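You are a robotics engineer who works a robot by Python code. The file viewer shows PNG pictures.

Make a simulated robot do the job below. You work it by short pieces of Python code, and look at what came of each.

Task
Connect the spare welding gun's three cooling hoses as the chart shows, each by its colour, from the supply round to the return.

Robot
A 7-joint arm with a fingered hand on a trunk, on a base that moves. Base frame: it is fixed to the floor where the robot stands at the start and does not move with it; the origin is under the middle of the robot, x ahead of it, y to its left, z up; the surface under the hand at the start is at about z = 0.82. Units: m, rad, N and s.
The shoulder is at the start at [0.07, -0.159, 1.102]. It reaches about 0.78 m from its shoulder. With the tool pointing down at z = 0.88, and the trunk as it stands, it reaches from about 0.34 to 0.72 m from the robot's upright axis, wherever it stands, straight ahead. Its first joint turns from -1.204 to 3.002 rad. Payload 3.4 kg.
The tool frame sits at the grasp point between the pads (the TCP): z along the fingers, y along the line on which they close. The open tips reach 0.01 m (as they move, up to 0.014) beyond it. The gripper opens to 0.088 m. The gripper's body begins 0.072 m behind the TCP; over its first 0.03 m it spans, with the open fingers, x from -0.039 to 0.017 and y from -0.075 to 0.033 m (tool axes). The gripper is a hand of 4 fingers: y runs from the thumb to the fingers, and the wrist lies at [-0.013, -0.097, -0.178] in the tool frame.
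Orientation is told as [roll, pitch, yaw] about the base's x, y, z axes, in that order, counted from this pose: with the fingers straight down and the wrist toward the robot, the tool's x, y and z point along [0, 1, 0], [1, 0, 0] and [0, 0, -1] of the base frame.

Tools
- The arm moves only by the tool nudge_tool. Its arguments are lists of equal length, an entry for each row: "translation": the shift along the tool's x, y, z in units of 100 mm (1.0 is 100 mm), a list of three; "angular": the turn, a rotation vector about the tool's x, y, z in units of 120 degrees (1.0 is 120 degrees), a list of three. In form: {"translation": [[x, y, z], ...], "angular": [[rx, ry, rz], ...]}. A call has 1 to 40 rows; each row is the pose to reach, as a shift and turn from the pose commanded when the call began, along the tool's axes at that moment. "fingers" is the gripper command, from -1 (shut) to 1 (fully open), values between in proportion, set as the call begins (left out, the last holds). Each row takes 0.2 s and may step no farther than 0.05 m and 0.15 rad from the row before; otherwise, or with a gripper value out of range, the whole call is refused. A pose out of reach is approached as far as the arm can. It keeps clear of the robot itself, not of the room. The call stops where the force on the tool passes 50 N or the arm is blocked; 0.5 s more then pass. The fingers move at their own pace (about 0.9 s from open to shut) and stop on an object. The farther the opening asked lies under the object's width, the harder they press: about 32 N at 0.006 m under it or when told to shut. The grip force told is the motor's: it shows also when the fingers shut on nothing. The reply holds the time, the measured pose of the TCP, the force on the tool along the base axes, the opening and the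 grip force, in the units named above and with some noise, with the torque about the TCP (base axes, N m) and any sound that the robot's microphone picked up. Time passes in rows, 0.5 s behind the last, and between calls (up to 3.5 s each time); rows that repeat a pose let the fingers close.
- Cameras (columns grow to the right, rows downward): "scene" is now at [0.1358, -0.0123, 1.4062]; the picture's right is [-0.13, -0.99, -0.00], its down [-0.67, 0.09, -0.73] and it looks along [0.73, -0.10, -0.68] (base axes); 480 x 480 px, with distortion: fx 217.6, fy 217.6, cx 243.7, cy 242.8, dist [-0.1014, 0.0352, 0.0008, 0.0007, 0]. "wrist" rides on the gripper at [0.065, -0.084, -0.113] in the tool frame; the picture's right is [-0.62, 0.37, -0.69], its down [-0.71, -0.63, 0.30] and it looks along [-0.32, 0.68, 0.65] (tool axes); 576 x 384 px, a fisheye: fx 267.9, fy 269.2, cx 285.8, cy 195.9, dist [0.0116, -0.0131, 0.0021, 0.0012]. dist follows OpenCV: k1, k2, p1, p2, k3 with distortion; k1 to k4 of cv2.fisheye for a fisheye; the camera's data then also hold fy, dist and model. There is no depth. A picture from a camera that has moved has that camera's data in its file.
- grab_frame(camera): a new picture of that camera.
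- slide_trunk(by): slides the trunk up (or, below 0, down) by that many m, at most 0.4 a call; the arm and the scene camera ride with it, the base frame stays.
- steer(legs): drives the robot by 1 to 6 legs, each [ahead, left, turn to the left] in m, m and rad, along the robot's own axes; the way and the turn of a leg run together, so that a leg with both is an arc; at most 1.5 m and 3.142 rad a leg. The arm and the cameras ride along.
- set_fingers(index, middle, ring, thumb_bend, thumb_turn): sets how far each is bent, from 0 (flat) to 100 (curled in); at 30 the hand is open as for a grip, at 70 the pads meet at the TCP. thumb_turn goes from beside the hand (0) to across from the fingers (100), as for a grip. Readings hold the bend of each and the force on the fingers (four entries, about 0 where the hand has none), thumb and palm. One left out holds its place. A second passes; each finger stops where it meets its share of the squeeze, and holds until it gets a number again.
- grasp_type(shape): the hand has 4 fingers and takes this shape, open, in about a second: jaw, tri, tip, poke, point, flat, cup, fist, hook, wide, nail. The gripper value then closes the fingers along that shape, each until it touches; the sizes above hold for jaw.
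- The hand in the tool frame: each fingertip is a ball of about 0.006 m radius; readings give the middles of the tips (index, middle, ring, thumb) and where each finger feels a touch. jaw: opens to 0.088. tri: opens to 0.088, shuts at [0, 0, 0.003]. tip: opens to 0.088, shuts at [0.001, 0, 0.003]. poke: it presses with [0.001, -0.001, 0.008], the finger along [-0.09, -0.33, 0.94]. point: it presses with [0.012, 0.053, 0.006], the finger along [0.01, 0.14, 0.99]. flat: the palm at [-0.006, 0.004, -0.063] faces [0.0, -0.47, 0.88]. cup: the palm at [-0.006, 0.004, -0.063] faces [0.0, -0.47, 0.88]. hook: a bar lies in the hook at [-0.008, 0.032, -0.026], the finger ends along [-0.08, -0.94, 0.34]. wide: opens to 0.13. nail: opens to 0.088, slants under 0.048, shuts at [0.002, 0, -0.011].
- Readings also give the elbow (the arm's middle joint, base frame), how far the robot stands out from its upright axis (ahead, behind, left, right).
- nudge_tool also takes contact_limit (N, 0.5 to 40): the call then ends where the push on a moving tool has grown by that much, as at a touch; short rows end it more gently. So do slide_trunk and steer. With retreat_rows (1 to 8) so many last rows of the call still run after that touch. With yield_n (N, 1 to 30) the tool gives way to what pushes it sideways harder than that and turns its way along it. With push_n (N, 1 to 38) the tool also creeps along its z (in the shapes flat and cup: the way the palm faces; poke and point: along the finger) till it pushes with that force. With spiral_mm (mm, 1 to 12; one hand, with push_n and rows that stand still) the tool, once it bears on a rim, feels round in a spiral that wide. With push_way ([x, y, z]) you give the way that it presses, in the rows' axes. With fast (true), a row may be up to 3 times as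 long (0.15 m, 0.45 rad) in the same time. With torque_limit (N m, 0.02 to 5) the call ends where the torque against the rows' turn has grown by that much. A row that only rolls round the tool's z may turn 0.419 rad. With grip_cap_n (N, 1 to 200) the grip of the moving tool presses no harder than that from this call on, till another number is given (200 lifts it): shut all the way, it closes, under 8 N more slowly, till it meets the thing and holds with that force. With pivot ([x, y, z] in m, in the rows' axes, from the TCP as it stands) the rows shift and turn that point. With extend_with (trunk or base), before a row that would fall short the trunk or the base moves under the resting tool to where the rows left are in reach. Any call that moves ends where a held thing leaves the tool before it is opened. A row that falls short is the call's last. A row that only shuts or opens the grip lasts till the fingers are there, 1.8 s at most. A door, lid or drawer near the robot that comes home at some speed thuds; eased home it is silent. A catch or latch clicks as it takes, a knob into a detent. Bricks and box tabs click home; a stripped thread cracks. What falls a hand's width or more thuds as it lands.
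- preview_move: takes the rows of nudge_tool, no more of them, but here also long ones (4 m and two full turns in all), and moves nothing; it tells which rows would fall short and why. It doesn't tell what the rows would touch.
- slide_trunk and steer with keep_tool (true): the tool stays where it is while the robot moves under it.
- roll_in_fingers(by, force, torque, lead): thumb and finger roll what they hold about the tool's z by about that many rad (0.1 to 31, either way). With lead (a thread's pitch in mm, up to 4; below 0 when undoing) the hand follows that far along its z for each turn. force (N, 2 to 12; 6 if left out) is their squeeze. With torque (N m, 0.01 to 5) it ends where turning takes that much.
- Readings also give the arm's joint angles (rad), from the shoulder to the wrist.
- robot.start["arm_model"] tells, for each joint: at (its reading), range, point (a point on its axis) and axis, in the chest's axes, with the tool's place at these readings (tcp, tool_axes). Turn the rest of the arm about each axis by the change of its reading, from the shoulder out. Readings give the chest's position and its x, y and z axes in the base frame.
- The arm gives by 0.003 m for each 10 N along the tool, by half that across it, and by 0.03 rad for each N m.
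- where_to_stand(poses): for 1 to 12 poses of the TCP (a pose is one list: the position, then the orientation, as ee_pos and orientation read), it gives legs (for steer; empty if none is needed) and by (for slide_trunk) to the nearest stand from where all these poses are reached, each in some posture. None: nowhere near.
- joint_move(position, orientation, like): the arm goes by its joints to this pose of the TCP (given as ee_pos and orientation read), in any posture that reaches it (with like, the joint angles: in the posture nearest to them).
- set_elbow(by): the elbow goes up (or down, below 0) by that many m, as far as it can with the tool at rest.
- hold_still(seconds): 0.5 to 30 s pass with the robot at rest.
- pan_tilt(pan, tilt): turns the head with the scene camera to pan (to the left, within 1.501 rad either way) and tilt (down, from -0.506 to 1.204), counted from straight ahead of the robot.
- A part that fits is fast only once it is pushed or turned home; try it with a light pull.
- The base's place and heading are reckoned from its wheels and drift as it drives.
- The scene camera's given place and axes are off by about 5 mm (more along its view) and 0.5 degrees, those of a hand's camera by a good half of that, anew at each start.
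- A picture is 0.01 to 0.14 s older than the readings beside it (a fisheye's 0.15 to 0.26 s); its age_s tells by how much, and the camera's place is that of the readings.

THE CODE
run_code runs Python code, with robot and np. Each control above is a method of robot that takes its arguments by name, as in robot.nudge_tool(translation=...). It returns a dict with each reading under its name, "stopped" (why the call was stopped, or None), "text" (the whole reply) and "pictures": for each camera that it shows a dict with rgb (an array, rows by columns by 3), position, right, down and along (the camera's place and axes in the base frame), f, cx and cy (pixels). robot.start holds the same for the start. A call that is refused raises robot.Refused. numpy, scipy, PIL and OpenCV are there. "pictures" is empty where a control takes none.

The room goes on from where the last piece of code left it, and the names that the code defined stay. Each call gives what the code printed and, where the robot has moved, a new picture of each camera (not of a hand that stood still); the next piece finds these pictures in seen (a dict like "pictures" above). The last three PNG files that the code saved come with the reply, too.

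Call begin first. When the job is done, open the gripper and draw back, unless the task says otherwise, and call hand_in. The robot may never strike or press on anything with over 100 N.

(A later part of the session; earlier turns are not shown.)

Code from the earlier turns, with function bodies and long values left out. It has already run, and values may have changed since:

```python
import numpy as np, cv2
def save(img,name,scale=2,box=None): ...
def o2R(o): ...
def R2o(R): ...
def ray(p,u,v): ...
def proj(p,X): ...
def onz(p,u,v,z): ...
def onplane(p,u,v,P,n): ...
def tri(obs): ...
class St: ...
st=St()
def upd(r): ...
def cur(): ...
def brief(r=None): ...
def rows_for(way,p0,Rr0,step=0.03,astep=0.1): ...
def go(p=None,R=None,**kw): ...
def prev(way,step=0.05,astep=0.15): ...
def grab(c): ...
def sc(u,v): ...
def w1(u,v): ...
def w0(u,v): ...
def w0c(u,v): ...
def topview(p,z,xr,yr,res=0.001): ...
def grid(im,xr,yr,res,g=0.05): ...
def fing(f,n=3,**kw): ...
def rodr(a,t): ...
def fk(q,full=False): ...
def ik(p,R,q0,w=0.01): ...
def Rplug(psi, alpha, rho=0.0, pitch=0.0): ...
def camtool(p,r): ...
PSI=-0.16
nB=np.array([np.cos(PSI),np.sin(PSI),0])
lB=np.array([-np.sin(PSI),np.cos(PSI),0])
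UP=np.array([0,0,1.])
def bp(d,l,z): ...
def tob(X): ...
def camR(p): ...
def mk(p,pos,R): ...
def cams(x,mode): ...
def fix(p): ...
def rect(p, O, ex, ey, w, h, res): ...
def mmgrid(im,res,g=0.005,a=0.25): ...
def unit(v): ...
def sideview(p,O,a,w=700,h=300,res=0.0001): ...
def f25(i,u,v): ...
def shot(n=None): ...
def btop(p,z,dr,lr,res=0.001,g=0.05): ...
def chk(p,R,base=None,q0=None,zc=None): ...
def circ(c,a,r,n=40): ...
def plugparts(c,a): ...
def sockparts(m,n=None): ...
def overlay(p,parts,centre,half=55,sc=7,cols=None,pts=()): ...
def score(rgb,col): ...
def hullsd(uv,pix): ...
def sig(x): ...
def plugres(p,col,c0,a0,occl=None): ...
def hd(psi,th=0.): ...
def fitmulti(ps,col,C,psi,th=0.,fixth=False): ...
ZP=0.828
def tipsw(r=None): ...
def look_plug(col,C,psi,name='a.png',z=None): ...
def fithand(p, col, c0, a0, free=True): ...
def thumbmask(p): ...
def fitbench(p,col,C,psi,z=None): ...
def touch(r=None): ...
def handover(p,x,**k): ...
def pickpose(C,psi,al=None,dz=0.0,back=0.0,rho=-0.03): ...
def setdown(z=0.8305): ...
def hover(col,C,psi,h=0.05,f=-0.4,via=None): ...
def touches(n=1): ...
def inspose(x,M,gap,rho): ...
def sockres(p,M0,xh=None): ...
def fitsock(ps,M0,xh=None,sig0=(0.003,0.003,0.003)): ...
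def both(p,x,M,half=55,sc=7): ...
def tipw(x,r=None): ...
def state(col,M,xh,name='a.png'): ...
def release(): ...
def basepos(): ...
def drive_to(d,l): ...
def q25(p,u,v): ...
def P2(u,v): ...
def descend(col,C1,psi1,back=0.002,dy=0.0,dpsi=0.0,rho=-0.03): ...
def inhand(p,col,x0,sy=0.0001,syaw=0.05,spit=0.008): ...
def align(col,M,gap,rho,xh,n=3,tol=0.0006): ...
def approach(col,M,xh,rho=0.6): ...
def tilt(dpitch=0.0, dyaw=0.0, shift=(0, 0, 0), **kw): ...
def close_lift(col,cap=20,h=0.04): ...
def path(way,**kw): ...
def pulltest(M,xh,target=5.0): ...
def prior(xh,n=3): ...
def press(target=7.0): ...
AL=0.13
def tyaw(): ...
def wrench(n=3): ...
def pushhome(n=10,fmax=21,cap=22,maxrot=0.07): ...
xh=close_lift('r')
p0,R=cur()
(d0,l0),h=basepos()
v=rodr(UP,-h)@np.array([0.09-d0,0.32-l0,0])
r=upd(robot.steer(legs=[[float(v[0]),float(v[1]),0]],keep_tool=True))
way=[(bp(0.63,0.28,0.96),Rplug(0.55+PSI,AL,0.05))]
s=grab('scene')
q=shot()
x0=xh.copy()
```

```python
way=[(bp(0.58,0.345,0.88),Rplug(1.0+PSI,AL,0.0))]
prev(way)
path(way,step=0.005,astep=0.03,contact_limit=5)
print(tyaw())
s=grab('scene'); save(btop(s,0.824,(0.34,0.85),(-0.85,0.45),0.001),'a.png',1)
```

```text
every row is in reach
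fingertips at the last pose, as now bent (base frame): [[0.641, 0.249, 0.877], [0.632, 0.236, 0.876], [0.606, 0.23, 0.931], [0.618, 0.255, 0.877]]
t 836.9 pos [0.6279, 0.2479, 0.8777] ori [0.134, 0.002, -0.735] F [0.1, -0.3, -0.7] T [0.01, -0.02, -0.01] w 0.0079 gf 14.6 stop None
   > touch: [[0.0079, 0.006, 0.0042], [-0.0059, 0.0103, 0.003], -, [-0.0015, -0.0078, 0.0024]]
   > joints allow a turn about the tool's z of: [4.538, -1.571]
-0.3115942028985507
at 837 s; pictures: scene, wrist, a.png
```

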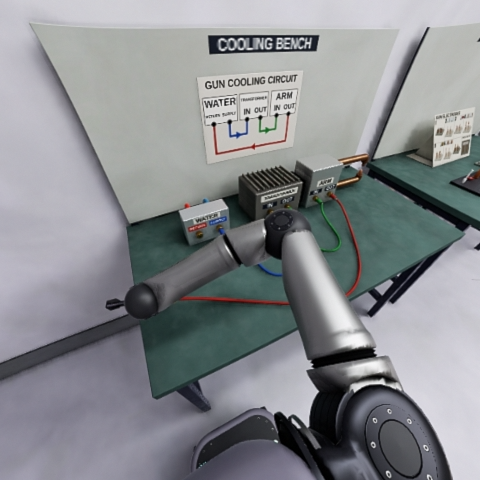

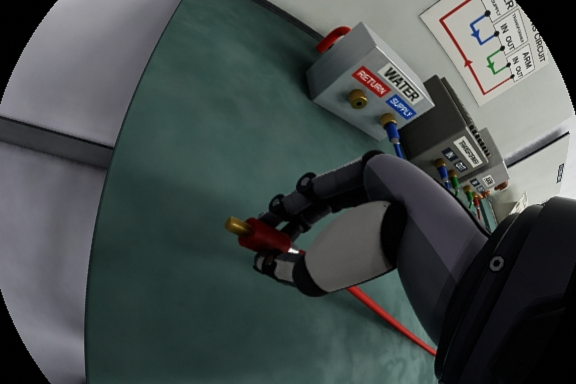

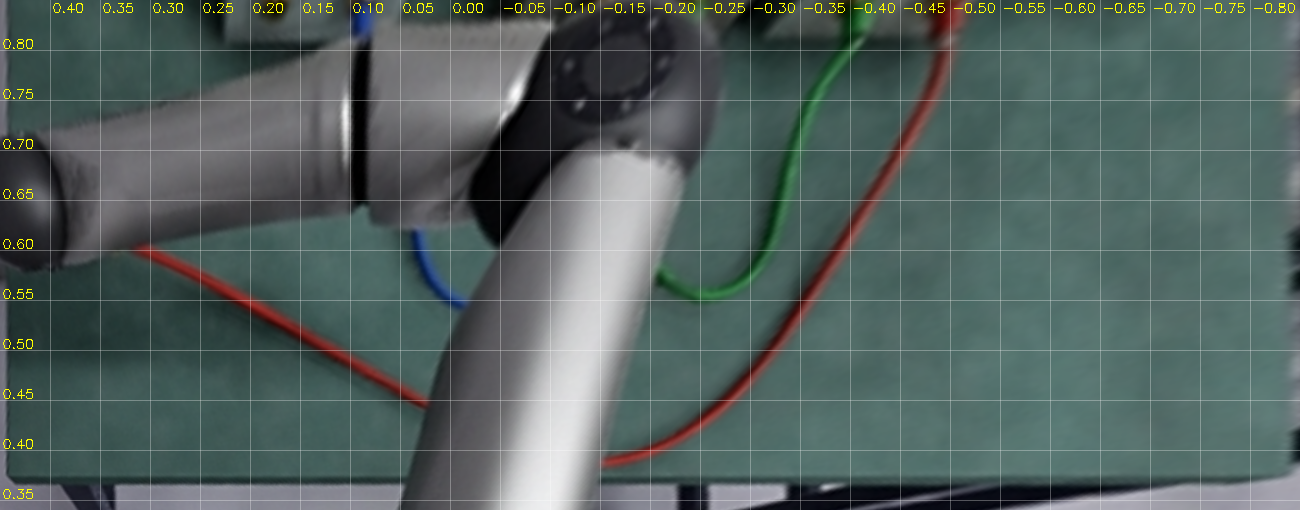

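```python
p0,R=cur()
go(bp(0.585,0.33,0.85),Rplug(0.9+PSI,AL,-0.03),step=0.006,astep=0.03,quiet=True)
setdown()
upd(robot.hold_still(seconds=1.0))
q=shot(); save(btop(q,0.828,(0.45,0.75),(0.15,0.46),0.0004),'a.png',1)
```

```text
t 841.0 pos [0.6304, 0.2338, 0.8315] ori [0.128, -0.031, -0.83] F [-0.3, 0.4, 0.0] T [0.03, 0.0, 0.03] w 0.0079 gf 13.8 stop None
   > touch: [[0.0081, 0.0051, 0.0038], [-0.006, 0.0098, 0.0028], -, [-0.0008, -0.0075, 0.0017]]
   > joints allow a turn about the tool's z of: [4.538, -4.538]
at 846 s; pictures: scene, wrist, a.png
```

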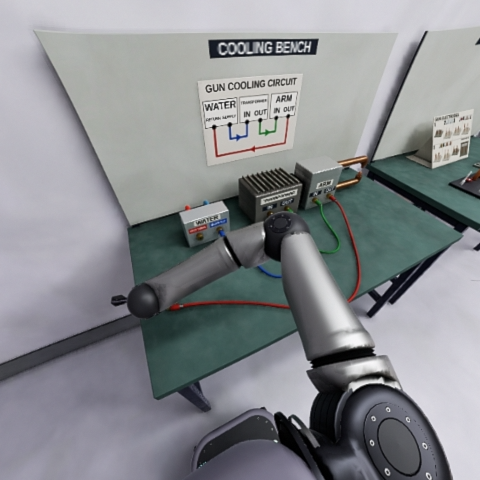

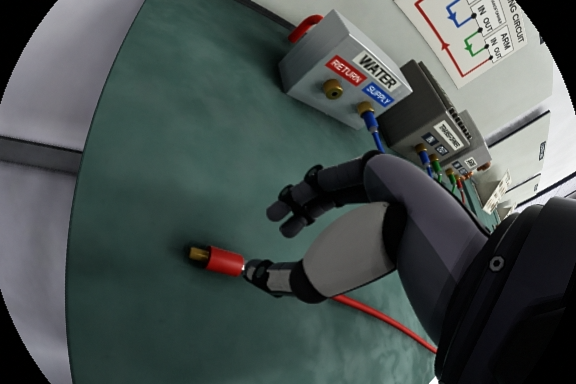

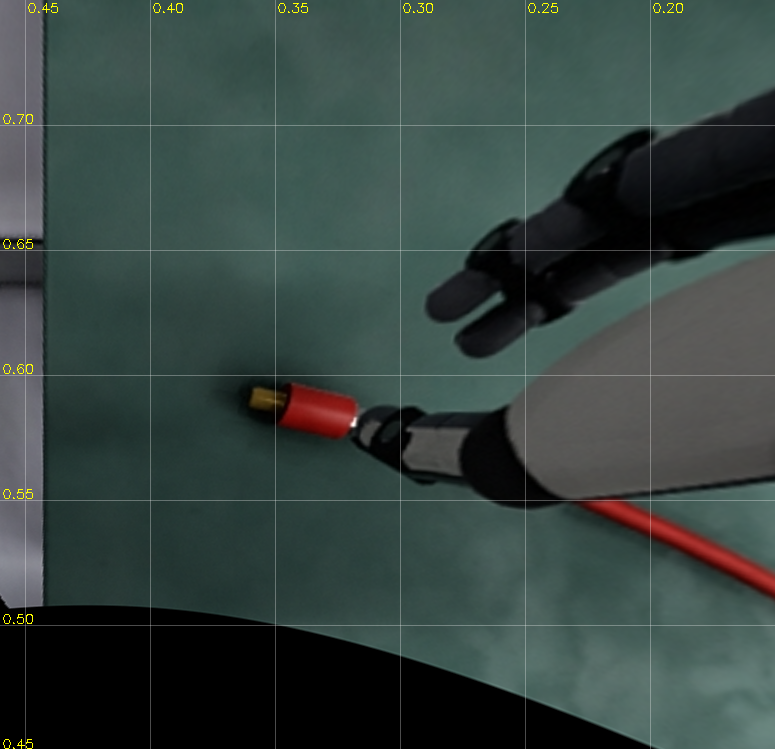

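```python
C=bp(0.586,0.333,ZP); psi=1.36+PSI
C1,psi1=hover('r',C,psi,f=-0.42)
C3,psi3=descend('r',C1,psi1,back=0.003,rho=-0.03)
```

```text
t 847.0 pos [0.6139, 0.242, 0.8785] ori [0.124, -0.03, -0.367] F [0.5, 0.2, 0.2] T [0.02, 0.0, -0.02] w 0.0249 gf 0.1 stop None
   > joints allow a turn about the tool's z of: [4.887, -4.189]
fit [0.6328 0.2367 0.828 ] 1.181 moved mm 1.8 rms 0.15
fit [0.6328 0.2367 0.828 ] 1.178 moved mm 0.0 rms 0.15
t 853.6 pos [0.6326, 0.234, 0.8306] ori [0.133, -0.033, -0.393] F [-0.2, -0.1, 1.3] T [-0.01, 0.02, -0.02] w 0.0249 gf 0.1 stop stopped in row 13: the force on the tool changed by as much as was asked; the commanded pose now lies on the row's line, as far along as the tool got
   > touch: [-, [-0.011, 0.0169, 0.0099], -, [-0.0052, -0.0213, 0.01]]
   > joints allow a turn about the tool's z of: [4.887, -3.84]
   > stopped in row 13: the force on the tool changed by as much as was asked; the commanded pose now lies on the row's line, as far along as the tool got
fit [0.633  0.2365 0.828 ] 1.209 moved mm 0.3 rms 0.17
plug in tool [ 0.0022 -0.0005  0.0029] dpsi 0.030491412911378024
t 854.1 pos [0.6324, 0.2339, 0.8306] ori [0.133, -0.033, -0.393] F [0.0, 0.0, 1.0] T [0.02, 0.06, -0.04] w 0.0258 gf 0.0 stop None
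   > mean force: [-0.1, -0.16, 1.61]
   > touch: [-, -, -, [-0.0048, -0.0214, 0.0104]]
[0.8287 0.8272 0.8745 0.8267]
at 854 s; pictures: scene, wrist, a.png
```

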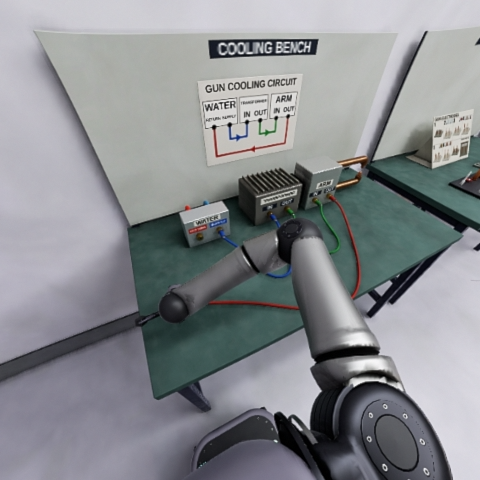

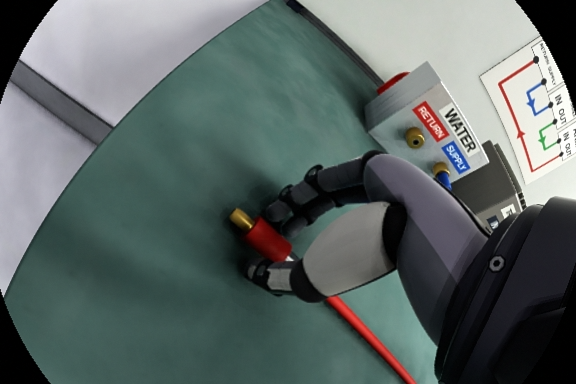

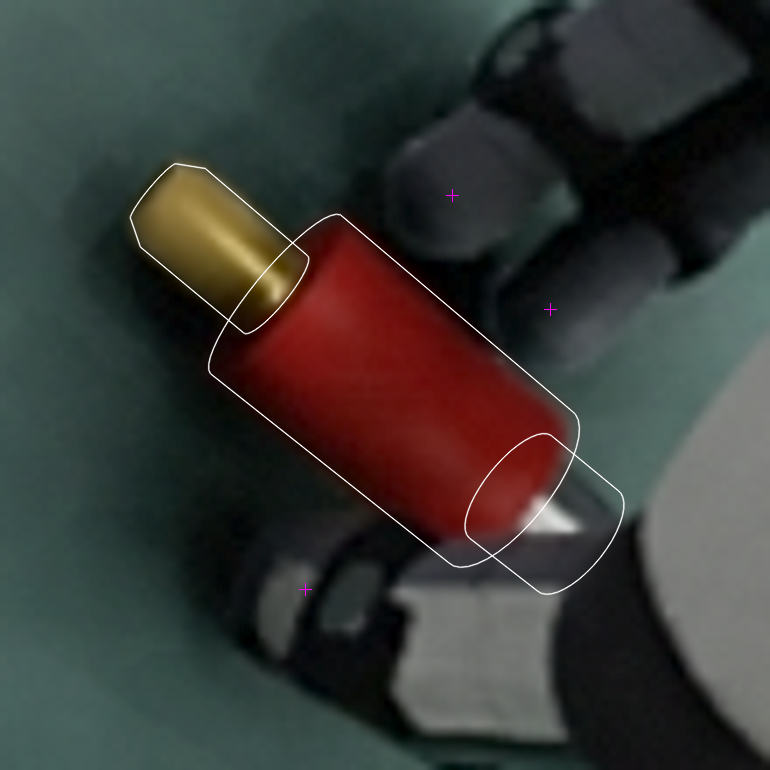

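```python
press(4.5)
xh=close_lift('r',h=0.03)
```

```text
t 855.4 pos [0.6324, 0.2341, 0.8304] ori [0.133, -0.033, -0.393] F [-0.4, -0.8, 4.3] T [0.05, 0.09, 0.02] w 0.0258 gf 0.0 stop None
   > mean force: [-0.32, -0.61, 3.86]
   > touch: [-, -, -, [-0.0046, -0.0217, 0.0093]]
   > joints allow a turn about the tool's z of: [4.887, -3.84]
t 857.8 pos [0.6328, 0.2343, 0.8302] ori [0.132, -0.034, -0.391] F [0.3, 0.2, 3.7] T [0.03, 0.03, 0.01] w 0.0097 gf 20.0 stop None
   > mean force: [-0.07, 0.62, 3.21]
   > touch: [[0.0069, 0.0074, 0.0025], [-0.009, 0.0068, 0.0029], -, [-0.0014, -0.0099, 0.0025]]
   > joints allow a turn about the tool's z of: [4.887, -3.84]
in hand [ 0.0005  0.001   0.0041 -0.0477  0.1262] tip [ 0.0261 -0.0002  0.0073] rms 0.175
  centre height on bench 0.8262879119961271
t 860.4 pos [0.6328, 0.2334, 0.8583] ori [0.132, -0.034, -0.391] F [-0.4, -0.7, -0.3] T [-0.04, -0.01, 0.0] w 0.0092 gf 20.5 stop None
   > touch: [[0.0069, 0.0066, 0.0025], [-0.0092, 0.0067, 0.0027], -, [-0.0006, -0.0092, 0.0024]]
   > joints allow a turn about the tool's z of: [4.887, -4.014]
touch [ 0.0069  0.0069  0.0029 -0.009   0.0071  0.0029 -0.0007 -0.01    0.0027] yaw by touch -0.008 y0 -0.0003
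in hand [ 0.0006 -0.0003  0.0028 -0.0407  0.1346] tip [ 0.0261 -0.0014  0.0063] rms 0.176
at 862 s; pictures: scene, wrist, a.png
```

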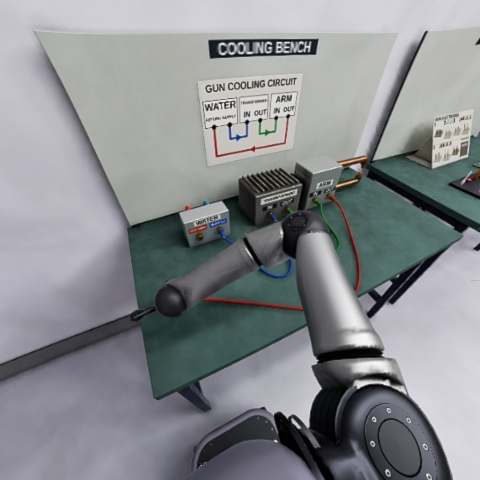

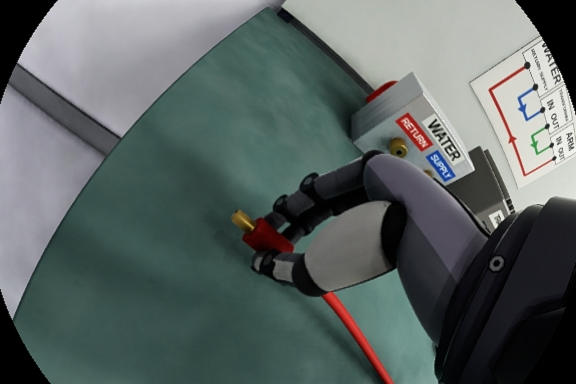

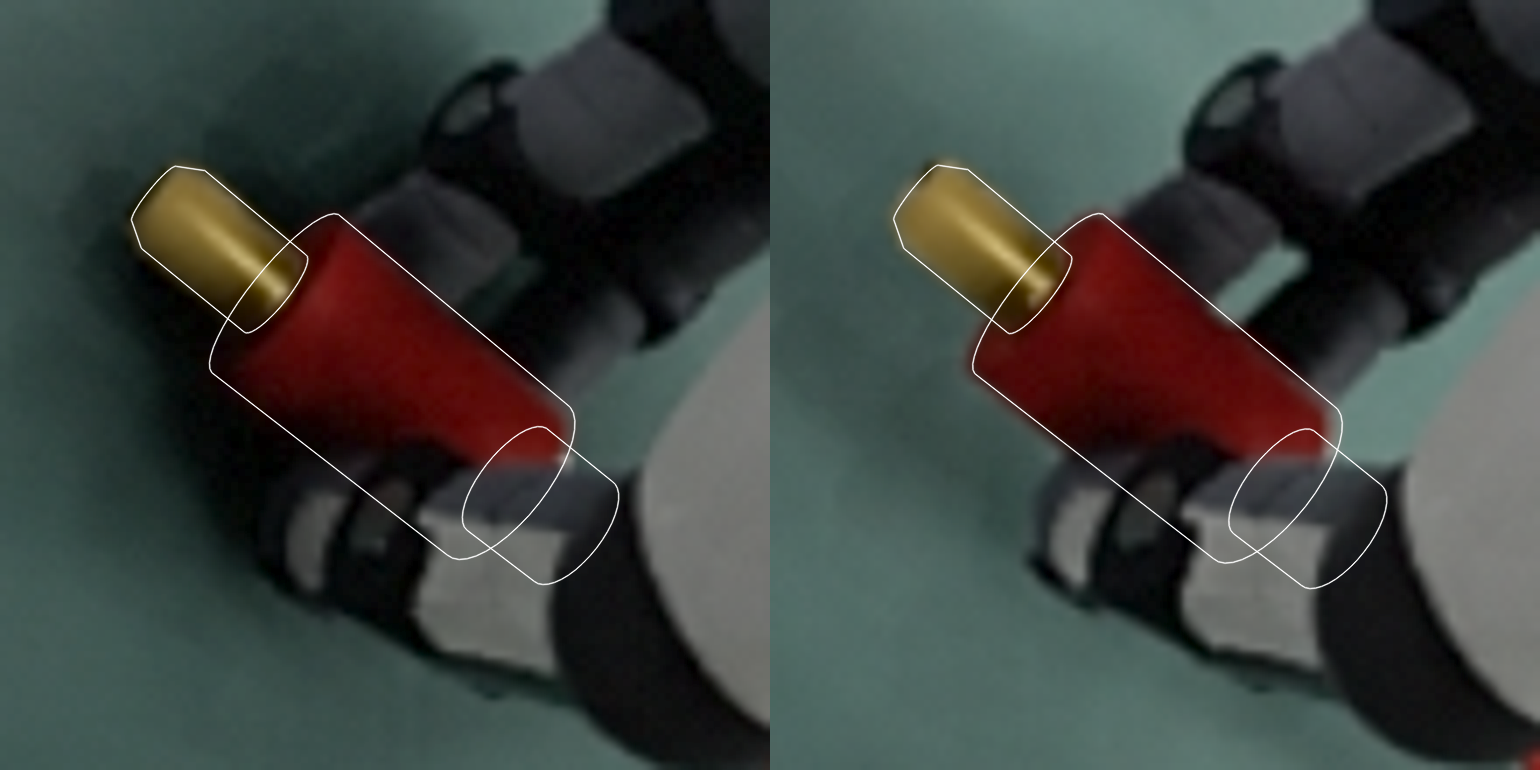

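```python
go(bp(0.61,0.39,0.86),Rplug(1.25+PSI,AL,0.0),step=0.006,astep=0.03); print(tyaw())
for d,l,h in [(0.63,0.32,0.9),(0.655,0.25,0.5),(0.675,0.195,0.1)]:
    go(bp(d,l,0.865),Rplug(h+PSI,AL,0.0),step=0.006,astep=0.03); y=np.mean([tyaw()]); print(y)
    if abs(y)>0.2: break
s=grab('scene'); save(btop(s,0.824,(0.34,0.85),(-0.85,0.45),0.001),'a.png',1)
```

```text
t 865.1 pos [0.6639, 0.2878, 0.8614] ori [0.131, 0.002, -0.48] F [-0.1, -0.2, -0.3] T [0.01, 0.01, -0.05] w 0.0086 gf 20.0 stop None
   > touch: [[0.008, 0.0064, 0.0031], [-0.0084, 0.0079, 0.0027], -, [-0.0022, -0.0104, 0.0036]]
   > joints allow a turn about the tool's z of: [1.745, -1.222]
-0.09146341463414638
t 868.3 pos [0.6739, 0.2152, 0.8627] ori [0.126, 0.007, -0.832] F [-0.1, 0.3, 0.0] T [-0.03, -0.02, 0.04] w 0.0087 gf 20.4 stop None
   > touch: [[0.0064, 0.0068, 0.0043], [-0.0092, 0.0069, 0.0029], -, [-0.0012, -0.0098, 0.0025]]
   > joints allow a turn about the tool's z of: [1.92, -3.491]
-0.006410256410256427
t 871.5 pos [0.6861, 0.1446, 0.8665] ori [0.135, 0.0, -1.225] F [0.1, 1.2, 0.0] T [-0.02, -0.01, 0.0] w 0.0085 gf 20.5 stop None
   > touch: [[0.0064, 0.0074, 0.0043], [-0.0095, 0.0071, 0.0028], -, [-0.0023, -0.0092, 0.0013]]
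   > joints allow a turn about the tool's z of: [1.571, -1.745]
0.01886792452830188
t 875.7 pos [0.6965, 0.0844, 0.8666] ori [0.129, 0.0, -1.633] F [0.9, -0.5, -1.3] T [0.01, -0.01, 0.02] w 0.0089 gf 19.3 stop None
   > touch: [[0.0067, 0.006, 0.003], [-0.0084, 0.0056, 0.0035], -, [-0.0004, -0.0108, 0.0035]]
   > joints allow a turn about the tool's z of: [0.873, -1.92]
0.026490066225165577
at 876 s; pictures: scene, wrist, a.png
```

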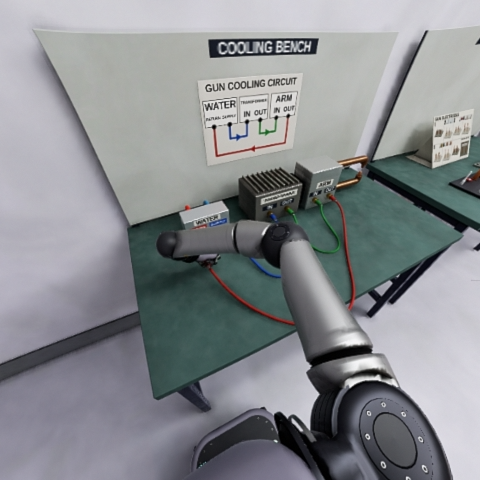

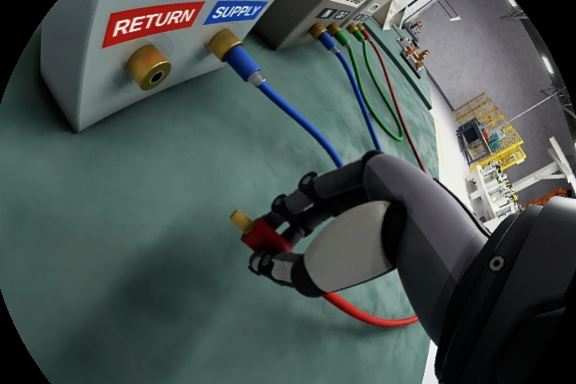

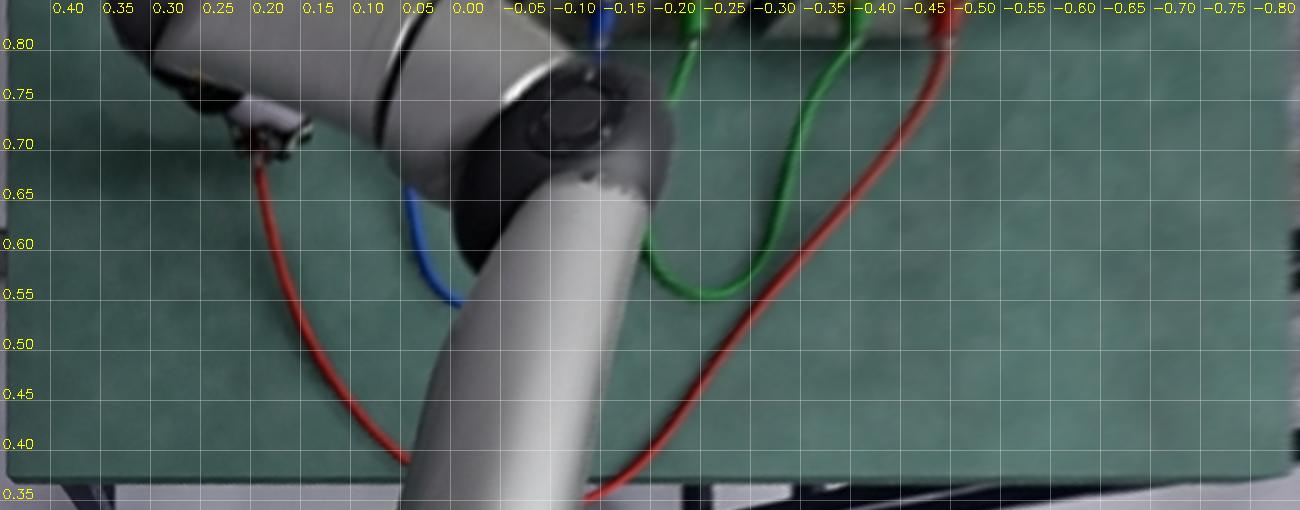

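```python
M=bp(0.794,0.176,0.8685)
for b in [(0.09,0.324,0),(0.125,0.324,0),(0.125,0.36,0)]:
    p,R=inspose(xh,M,-0.016,0.4); q,e,m,el=chk(p,R,base=b); print(b,q.round(2),e,m)
(d0,l0),h=basepos(); v=rodr(UP,-h)@np.array([0.125-d0,0.34-l0,0])
r=upd(robot.steer(legs=[[float(v[0]),float(v[1]),0]],keep_tool=True)); brief(r); print(basepos(),tob(cur()[0]))
q=shot(); xh=inhand(q,'r',prior(xh))
M=fitsock([q],M,xh,sig0=(0.006,0.006,0.0005))
save(both(q,xh,M,half=120,sc=4),'a.png',1)
```

```text
(0.09, 0.324, 0) [ 1.49  0.05  1.35  0.2   1.5   1.33 -1.27] 0.09126126317251423 0.16655005384870675
(0.125, 0.324, 0) [ 1.61  0.25  1.13  0.65  1.68  1.36 -1.05] 7.409896943173804e-05 0.6200390366491227
(0.125, 0.36, 0) [ 1.62  0.32  1.12  0.67  1.68  1.34 -1.11] 6.301433212257383e-05 0.6329951586155466
t 878.0 pos [0.6965, 0.0825, 0.8656] ori [0.129, 0.0, -1.635] F [-0.4, 0.0, -0.1] T [-0.02, 0.01, -0.01] w 0.0088 gf 20.1 stop None
   > touch: [[0.0061, 0.0058, 0.003], [-0.0084, 0.0094, 0.0029], -, [-0.0017, -0.0098, 0.0025]]
(array([0.1224, 0.3352]), 0.0010000000000000009) [0.6745 0.1924 0.8656]
touch [ 0.0069  0.0063  0.0032 -0.0089  0.0072  0.0028 -0.0013 -0.0099  0.0029] yaw by touch -0.055 y0 -0.0006
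in hand [-0.0003 -0.0006  0.0028 -0.1208  0.1368] tip [ 0.0251 -0.0037  0.0064] rms 0.191
socket [0.7953 0.1783 0.8687] shift mm [1.3 2.3 0.2] rad 0.0116 rms 0.073
at 880 s; pictures: scene, wrist, a.png
```

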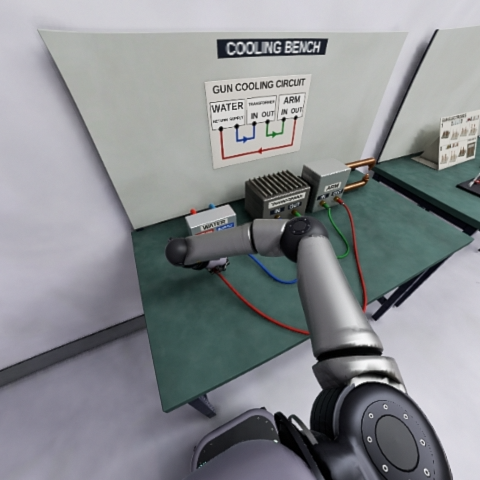

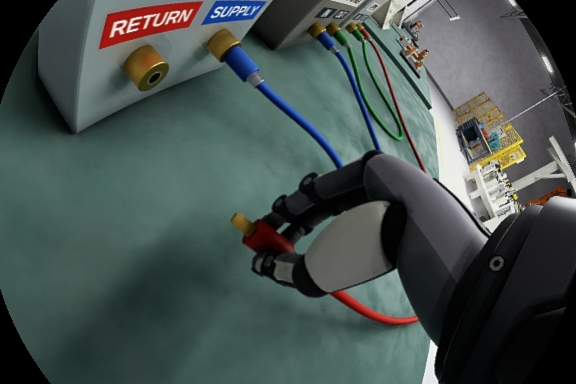

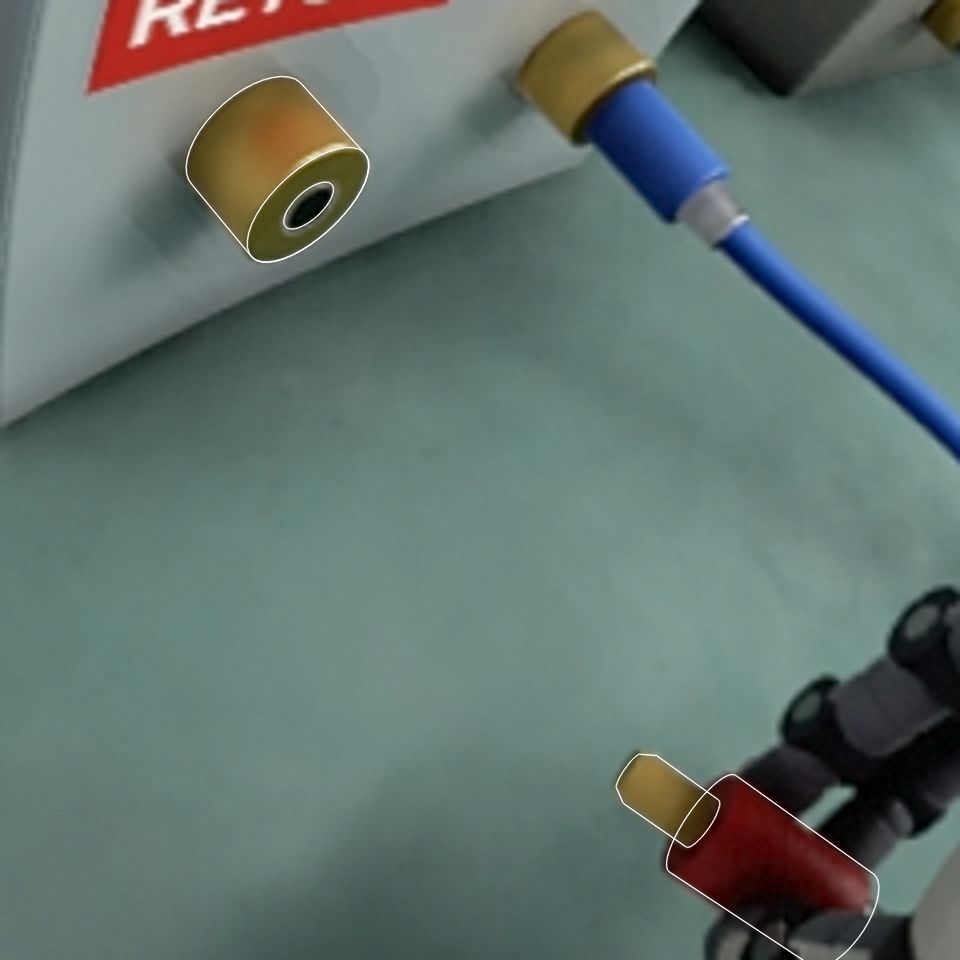

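```python
r=upd(robot.steer(legs=[[0.011,0,0]],keep_tool=True)); print(basepos(),r['stopped'])
M,xh=approach('r',M,xh,rho=0.4)
```

```text
(array([0.1347, 0.3382]), -0.0020000000000000018) None
touch [ 0.006   0.0067  0.0031 -0.0092  0.0067  0.0027 -0.0008 -0.0101  0.0023] yaw by touch 0.002 y0 -0.0003
in hand [ 0.0003 -0.0002  0.003  -0.0166  0.1359] tip [ 0.0258 -0.0007  0.0064] rms 0.211
t 884.9 pos [0.7421, 0.0599, 0.8712] ori [0.135, 0.099, -1.742] F [-0.3, 0.6, 0.0] T [-0.01, 0.0, -0.01] w 0.0088 gf 20.3 stop None
   > touch: [[0.0057, 0.006, 0.0038], [-0.0089, 0.0083, 0.002], -, [-0.0019, -0.0094, 0.0025]]
   > joints allow a turn about the tool's z of: [1.047, -1.92]
t 887.1 pos [0.7619, 0.0568, 0.8714] ori [0.127, 0.394, -1.75] F [0.4, 0.0, -0.3] T [0.01, 0.01, -0.03] w 0.0088 gf 20.2 stop None
   > touch: [[0.006, 0.0058, 0.0032], [-0.0091, 0.0065, 0.0028], -, [-0.0019, -0.0099, 0.0034]]
   > joints allow a turn about the tool's z of: [0.698, -1.745]
in hand [-0.0004 -0.0002  0.0036 -0.0648  0.1359] tip [ 0.0251 -0.0019  0.0071] rms 0.204
socket [0.7969 0.1785 0.869 ] shift mm [1.6 0.2 0.3] rad 0.0116 rms 0.19
socket [0.7962 0.1789 0.8692] shift mm [0.9 0.6 0.4] rad 0.0117 rms 0.137
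socket [0.7963 0.1792 0.8703] shift mm [1.  0.9 1.6] rad 0.0116 rms 0.161
at 888 s; pictures: scene, wrist, a.png
```

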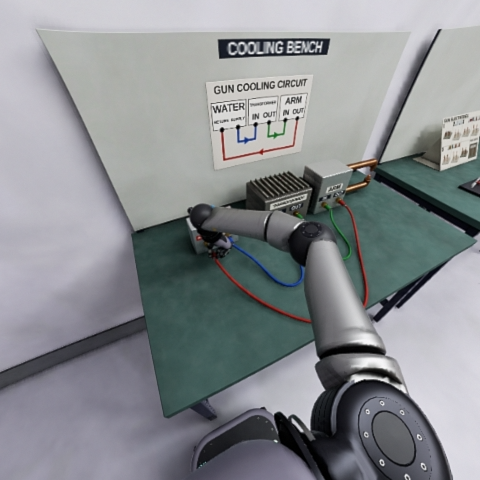

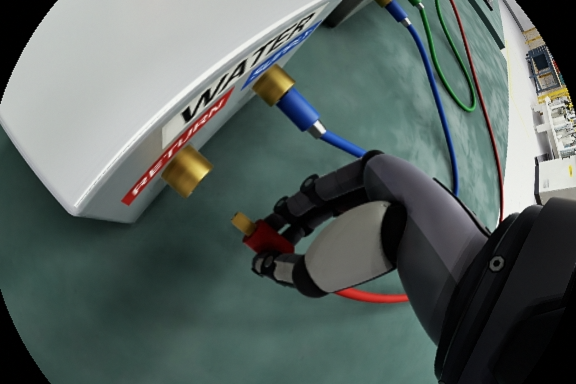

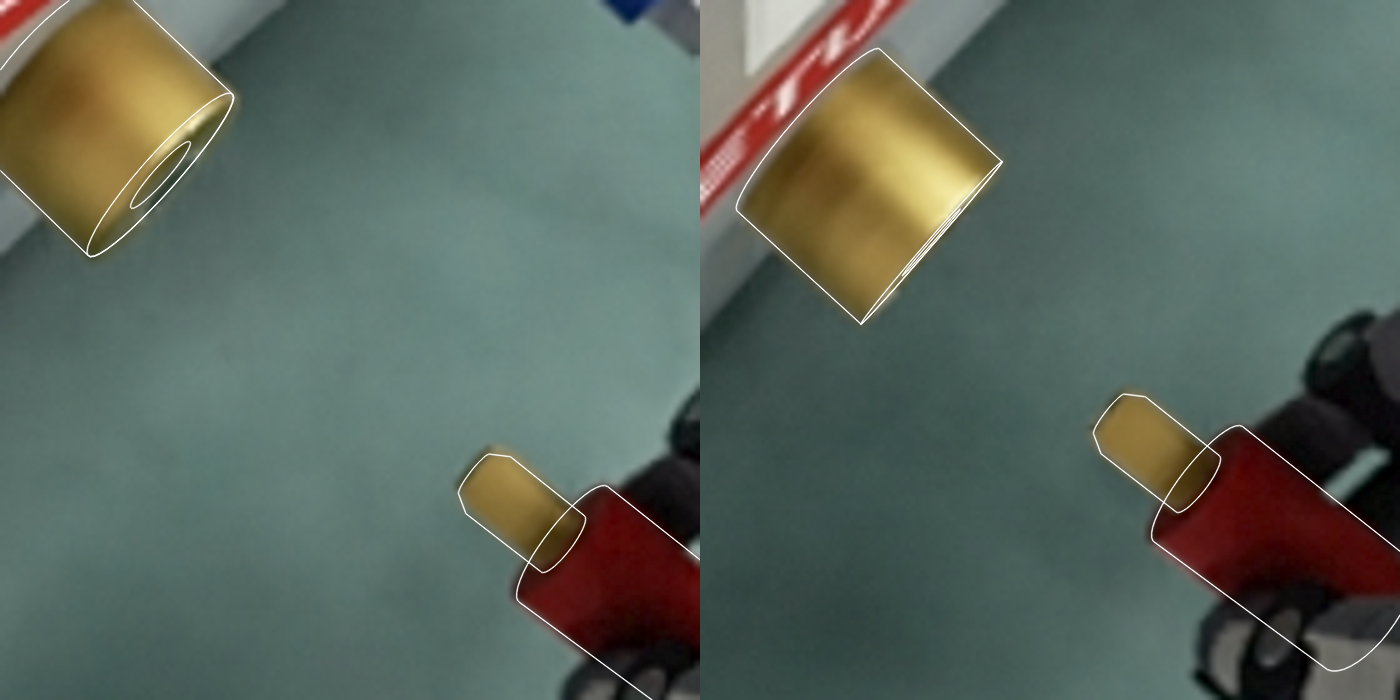

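```python
M[2]=0.8688
M,xh=align('r',M,0.005,0.4,xh,n=2)
wrench(3)
```

```text
touch [ 0.0062  0.0062  0.003  -0.0089  0.0064  0.0033 -0.0016 -0.0098  0.0034] yaw by touch -0.013 y0 -0.0005
in hand [-0.0003 -0.0005  0.0033 -0.0571  0.1394] tip [ 0.0252 -0.002   0.0069] rms 0.216
socket [0.7962 0.1797 0.8688] shift mm [-0.1  0.6 -0. ] rad 0.0115 rms 0.322
   tip - mouth (d,l,z) mm [-4.4  0.8  0.8] axis [ 0.9999 -0.0105 -0.0003] camera [0.8173 0.2045 1.014 ]
in hand [-0.0004 -0.0005  0.0033 -0.055   0.1384] tip [ 0.0251 -0.0019  0.0069] rms 0.207
socket [0.7957 0.1781 0.8688] shift mm [-0.5 -1.6  0. ] rad 0.0115 rms 0.315
   tip - mouth (d,l,z) mm [-5.6  0.2 -0.4] axis [ 1.     -0.0008 -0.008 ] camera [0.8166 0.2035 1.0125]
F [ 0.1 -0.1 -0.3] T [0.026 0.005 0.016] tip-mouth [-5.6  0.2 -0.4] gf 20.1 ori [0.107, 0.398, -1.794] yaw in hand -0.05 camz 1.0125
at 894 s; pictures: scene, wrist, a.png
```

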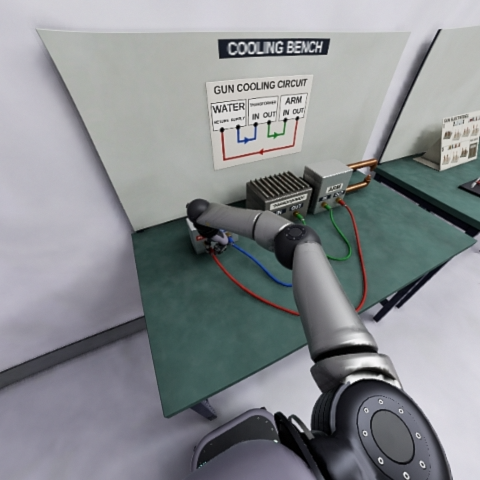

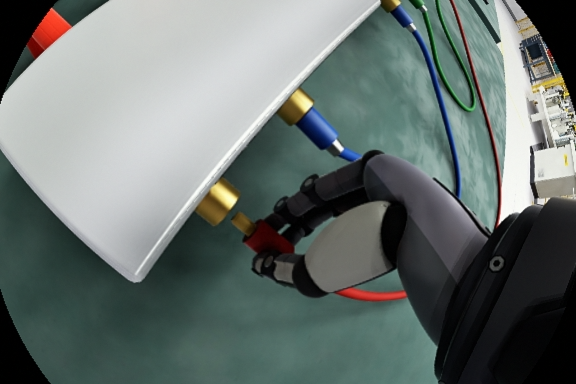

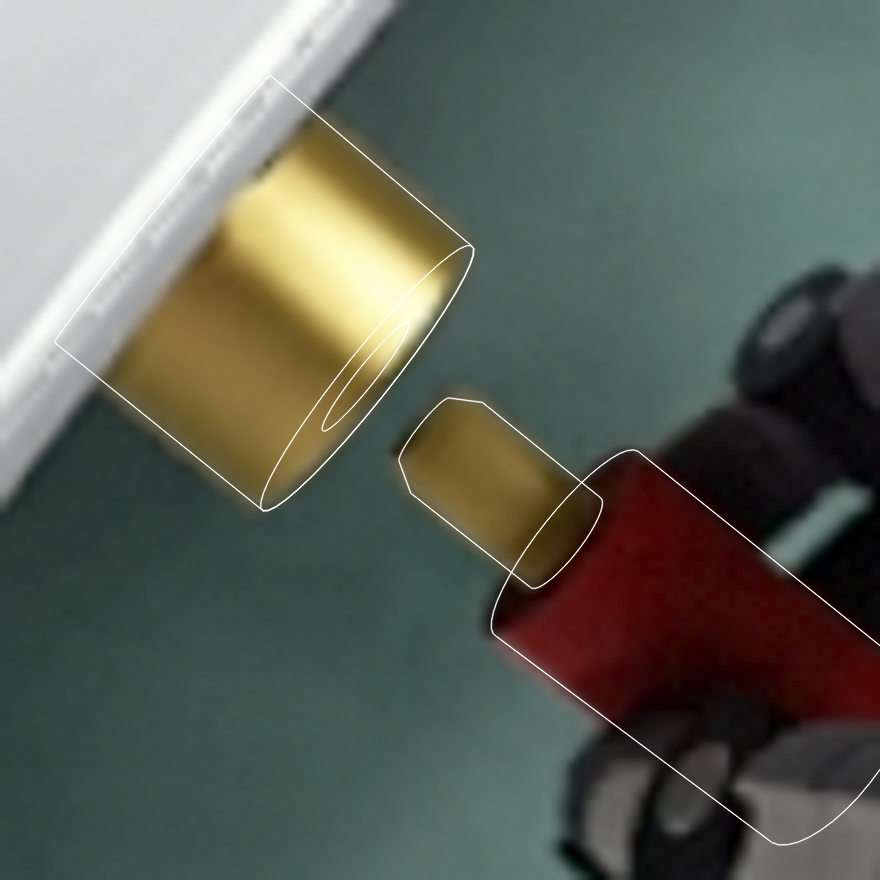

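```python
p0,R=cur(); r=go(p0+0.014*nB+0.0004*UP,R,step=0.001,contact_limit=5)
wrench(3)
```

```text
t 897.5 pos [0.7923, 0.0514, 0.8717] ori [0.105, 0.398, -1.796] F [-2.0, -1.2, -0.5] T [0.02, -0.01, 0.0] w 0.0088 gf 20.0 stop stopped in row 15: the force on the tool changed by as much as was asked; the commanded pose now lies on the row's line, as far along as the tool got
   > touch: [[0.0056, 0.006, 0.003], [-0.0092, 0.0067, 0.0033], -, [-0.0021, -0.0103, 0.0012]]
   > joints allow a turn about the tool's z of: [0.349, -1.571]
   > stopped in row 15: the force on the tool changed by as much as was asked; the commanded pose now lies on the row's line, as far along as the tool got
F [-2.9  0.2 -0. ] T [ 0.002 -0.006  0.027] tip-mouth [ 4.2  0.3 -0.2] gf 19.5 ori [0.107, 0.397, -1.794] yaw in hand -0.06 camz 1.0126
at 899 s; pictures: scene, wrist
```

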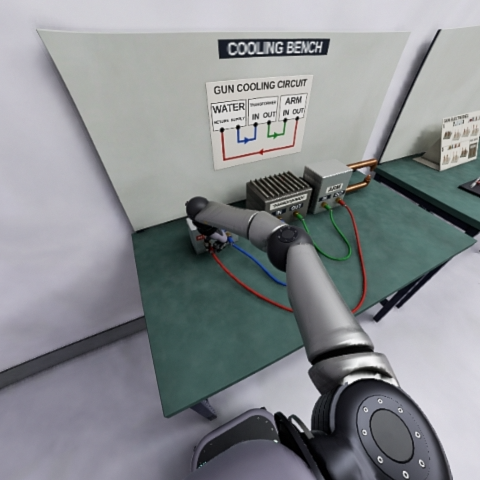

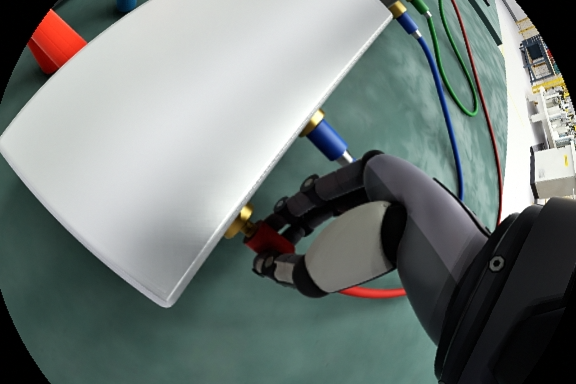

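```python
print(pushhome())
```

```text
F [-4.1  0.1 -0.3] T [-0.007 -0.008  0.019] tip-mouth [ 6.   0.9 -0.9] gf 21.7 ori [0.107, 0.397, -1.794] yaw in hand -0.08 camz 1.0119
F [-9.7  0.4 -1.1] T [-0.    -0.03   0.002] tip-mouth [ 6.  -0.3  1.1] gf 22.2 ori [0.104, 0.397, -1.794] yaw in hand -0.09 camz 1.0138
F [-11.4   0.4  -0.7] T [-0.008 -0.026  0.022] tip-mouth [8.1 0.8 0.5] gf 22.0 ori [0.113, 0.399, -1.789] yaw in hand -0.07 camz 1.0135
F [-15.    1.2  -0.2] T [ 0.004 -0.019  0.007] tip-mouth [ 8.4  0.3 -0. ] gf 22.3 ori [0.128, 0.396, -1.776] yaw in hand -0.08 camz 1.0132
F [-11.9   0.4  -0.2] T [-0.009 -0.029  0.015] tip-mouth [ 9.9  1.4 -0.7] gf 22.3 ori [0.13, 0.395, -1.775] yaw in hand -0.02 camz 1.0126
   heard : snap
F [-14.3   0.   -0.1] T [ 0.025 -0.004  0.018] tip-mouth [10.9 -0.6 -0. ] gf 21.9 ori [0.135, 0.401, -1.771] yaw in hand -0.02 camz 1.0135
True
at 918 s; pictures: scene, wrist
```

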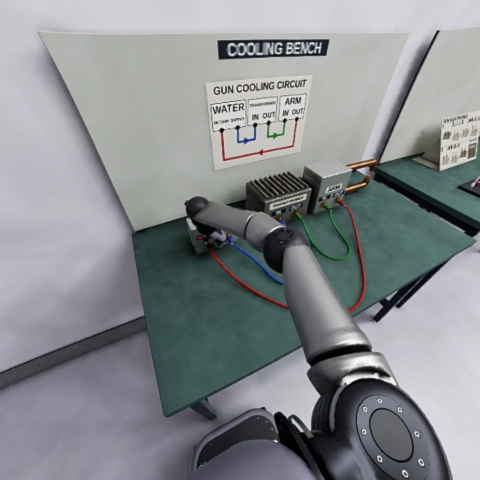

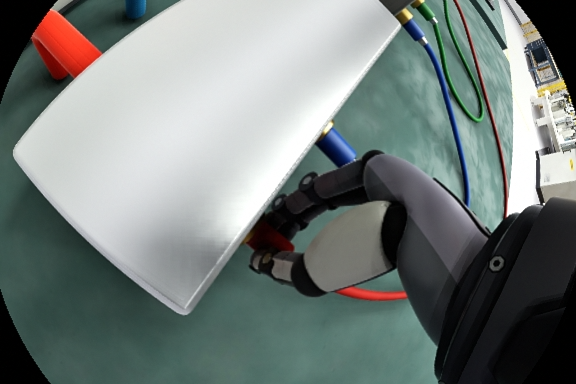

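```python
f=pulltest(M,xh); print(f)
if f>3.5: release()
```

```text
depth 10.7 F [-12.7   0.4   0.3] gf 21.7 False None
  depth 10.3 F [-9.7  1.   0.9] gf 22.6 False None
  depth 10.7 F [-6.2  1.4  1.3] gf 22.3 False None
  depth 10.3 F [-4.2  1.2  1.2] gf 22.2 False None
  depth 10.1 F [-0.7  1.5  0.4] gf 22.0 False None
  depth 7.4 F [1.8 2.8 0.5] gf 21.9 False None
  depth 7.0 F [ 6.9  3.4 -0.2] gf 22.1 False None
6.87631684019515
t 929.2 pos [0.795, 0.0507, 0.8715] ori [0.147, 0.402, -1.77] F [0.8, 0.4, -0.3] T [-0.02, 0.03, 0.01] w 0.0308 gf 0.0 stop None
   > mean force: [0.1, 0.45, -0.04]
   > joints allow a turn about the tool's z of: [0.349, -1.571]
t 932.8 pos [0.745, 0.0388, 0.9171] ori [0.149, 0.402, -1.77] F [0.7, 0.0, 1.4] T [0.0, 0.0, -0.01] w 0.0308 gf 0.0 stop None
   > joints allow a turn about the tool's z of: [1.047, -1.745]
at 933 s; pictures: scene, wrist
```

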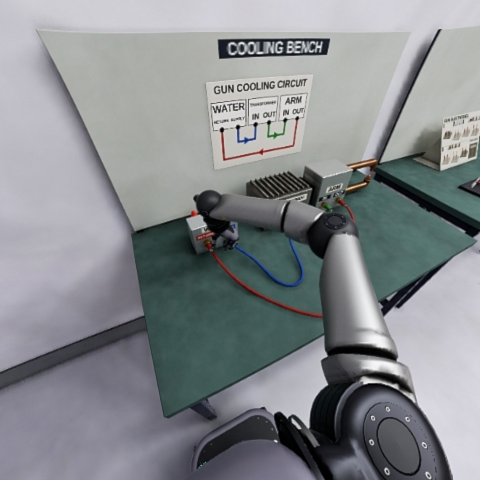

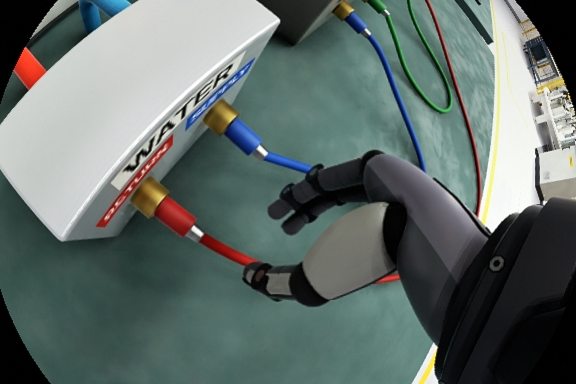

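```python
p0,R=cur(); go(p0-0.015*nB+0.015*UP-0.02*lB,R,step=0.01,quiet=True)
tiles=[]
def tile(q,l):
    return btop(q,0.8685,(0.735,0.82),(l-0.07,l+0.07),0.00025,g=0.5)
q=shot(); tiles.append(tile(q,0.136)); full=[q['rgb']]
for bl,l in [(0.338-0.305,-0.169),(0.338-0.539,-0.403)]:
    drive_to(0.13,bl); upd(robot.hold_still(seconds=0.5)); q=shot(); tiles.append(tile(q,l)); full.append(q['rgb'])
save(np.hstack([np.asarray(t) for t in tiles]),'a.png',1); save(np.hstack(full),'b.png',1)
```

```text
t 936.7 pos [0.6714, -0.2708, 0.931] ori [0.147, 0.403, -1.776] F [-0.5, -0.9, 0.0] T [-0.01, 0.01, 0.0] w 0.0308 gf 0.1 stop None
base (array([0.1332, 0.0434]), -0.008000000000000007)
t 939.8 pos [0.6337, -0.5016, 0.9335] ori [0.146, 0.404, -1.766] F [0.2, -0.9, 0.7] T [0.04, 0.02, 0.0] w 0.0308 gf 0.1 stop None
base (array([ 0.1287, -0.1942]), 0.0)
at 941 s; pictures: scene, wrist, a.png, b.png
```

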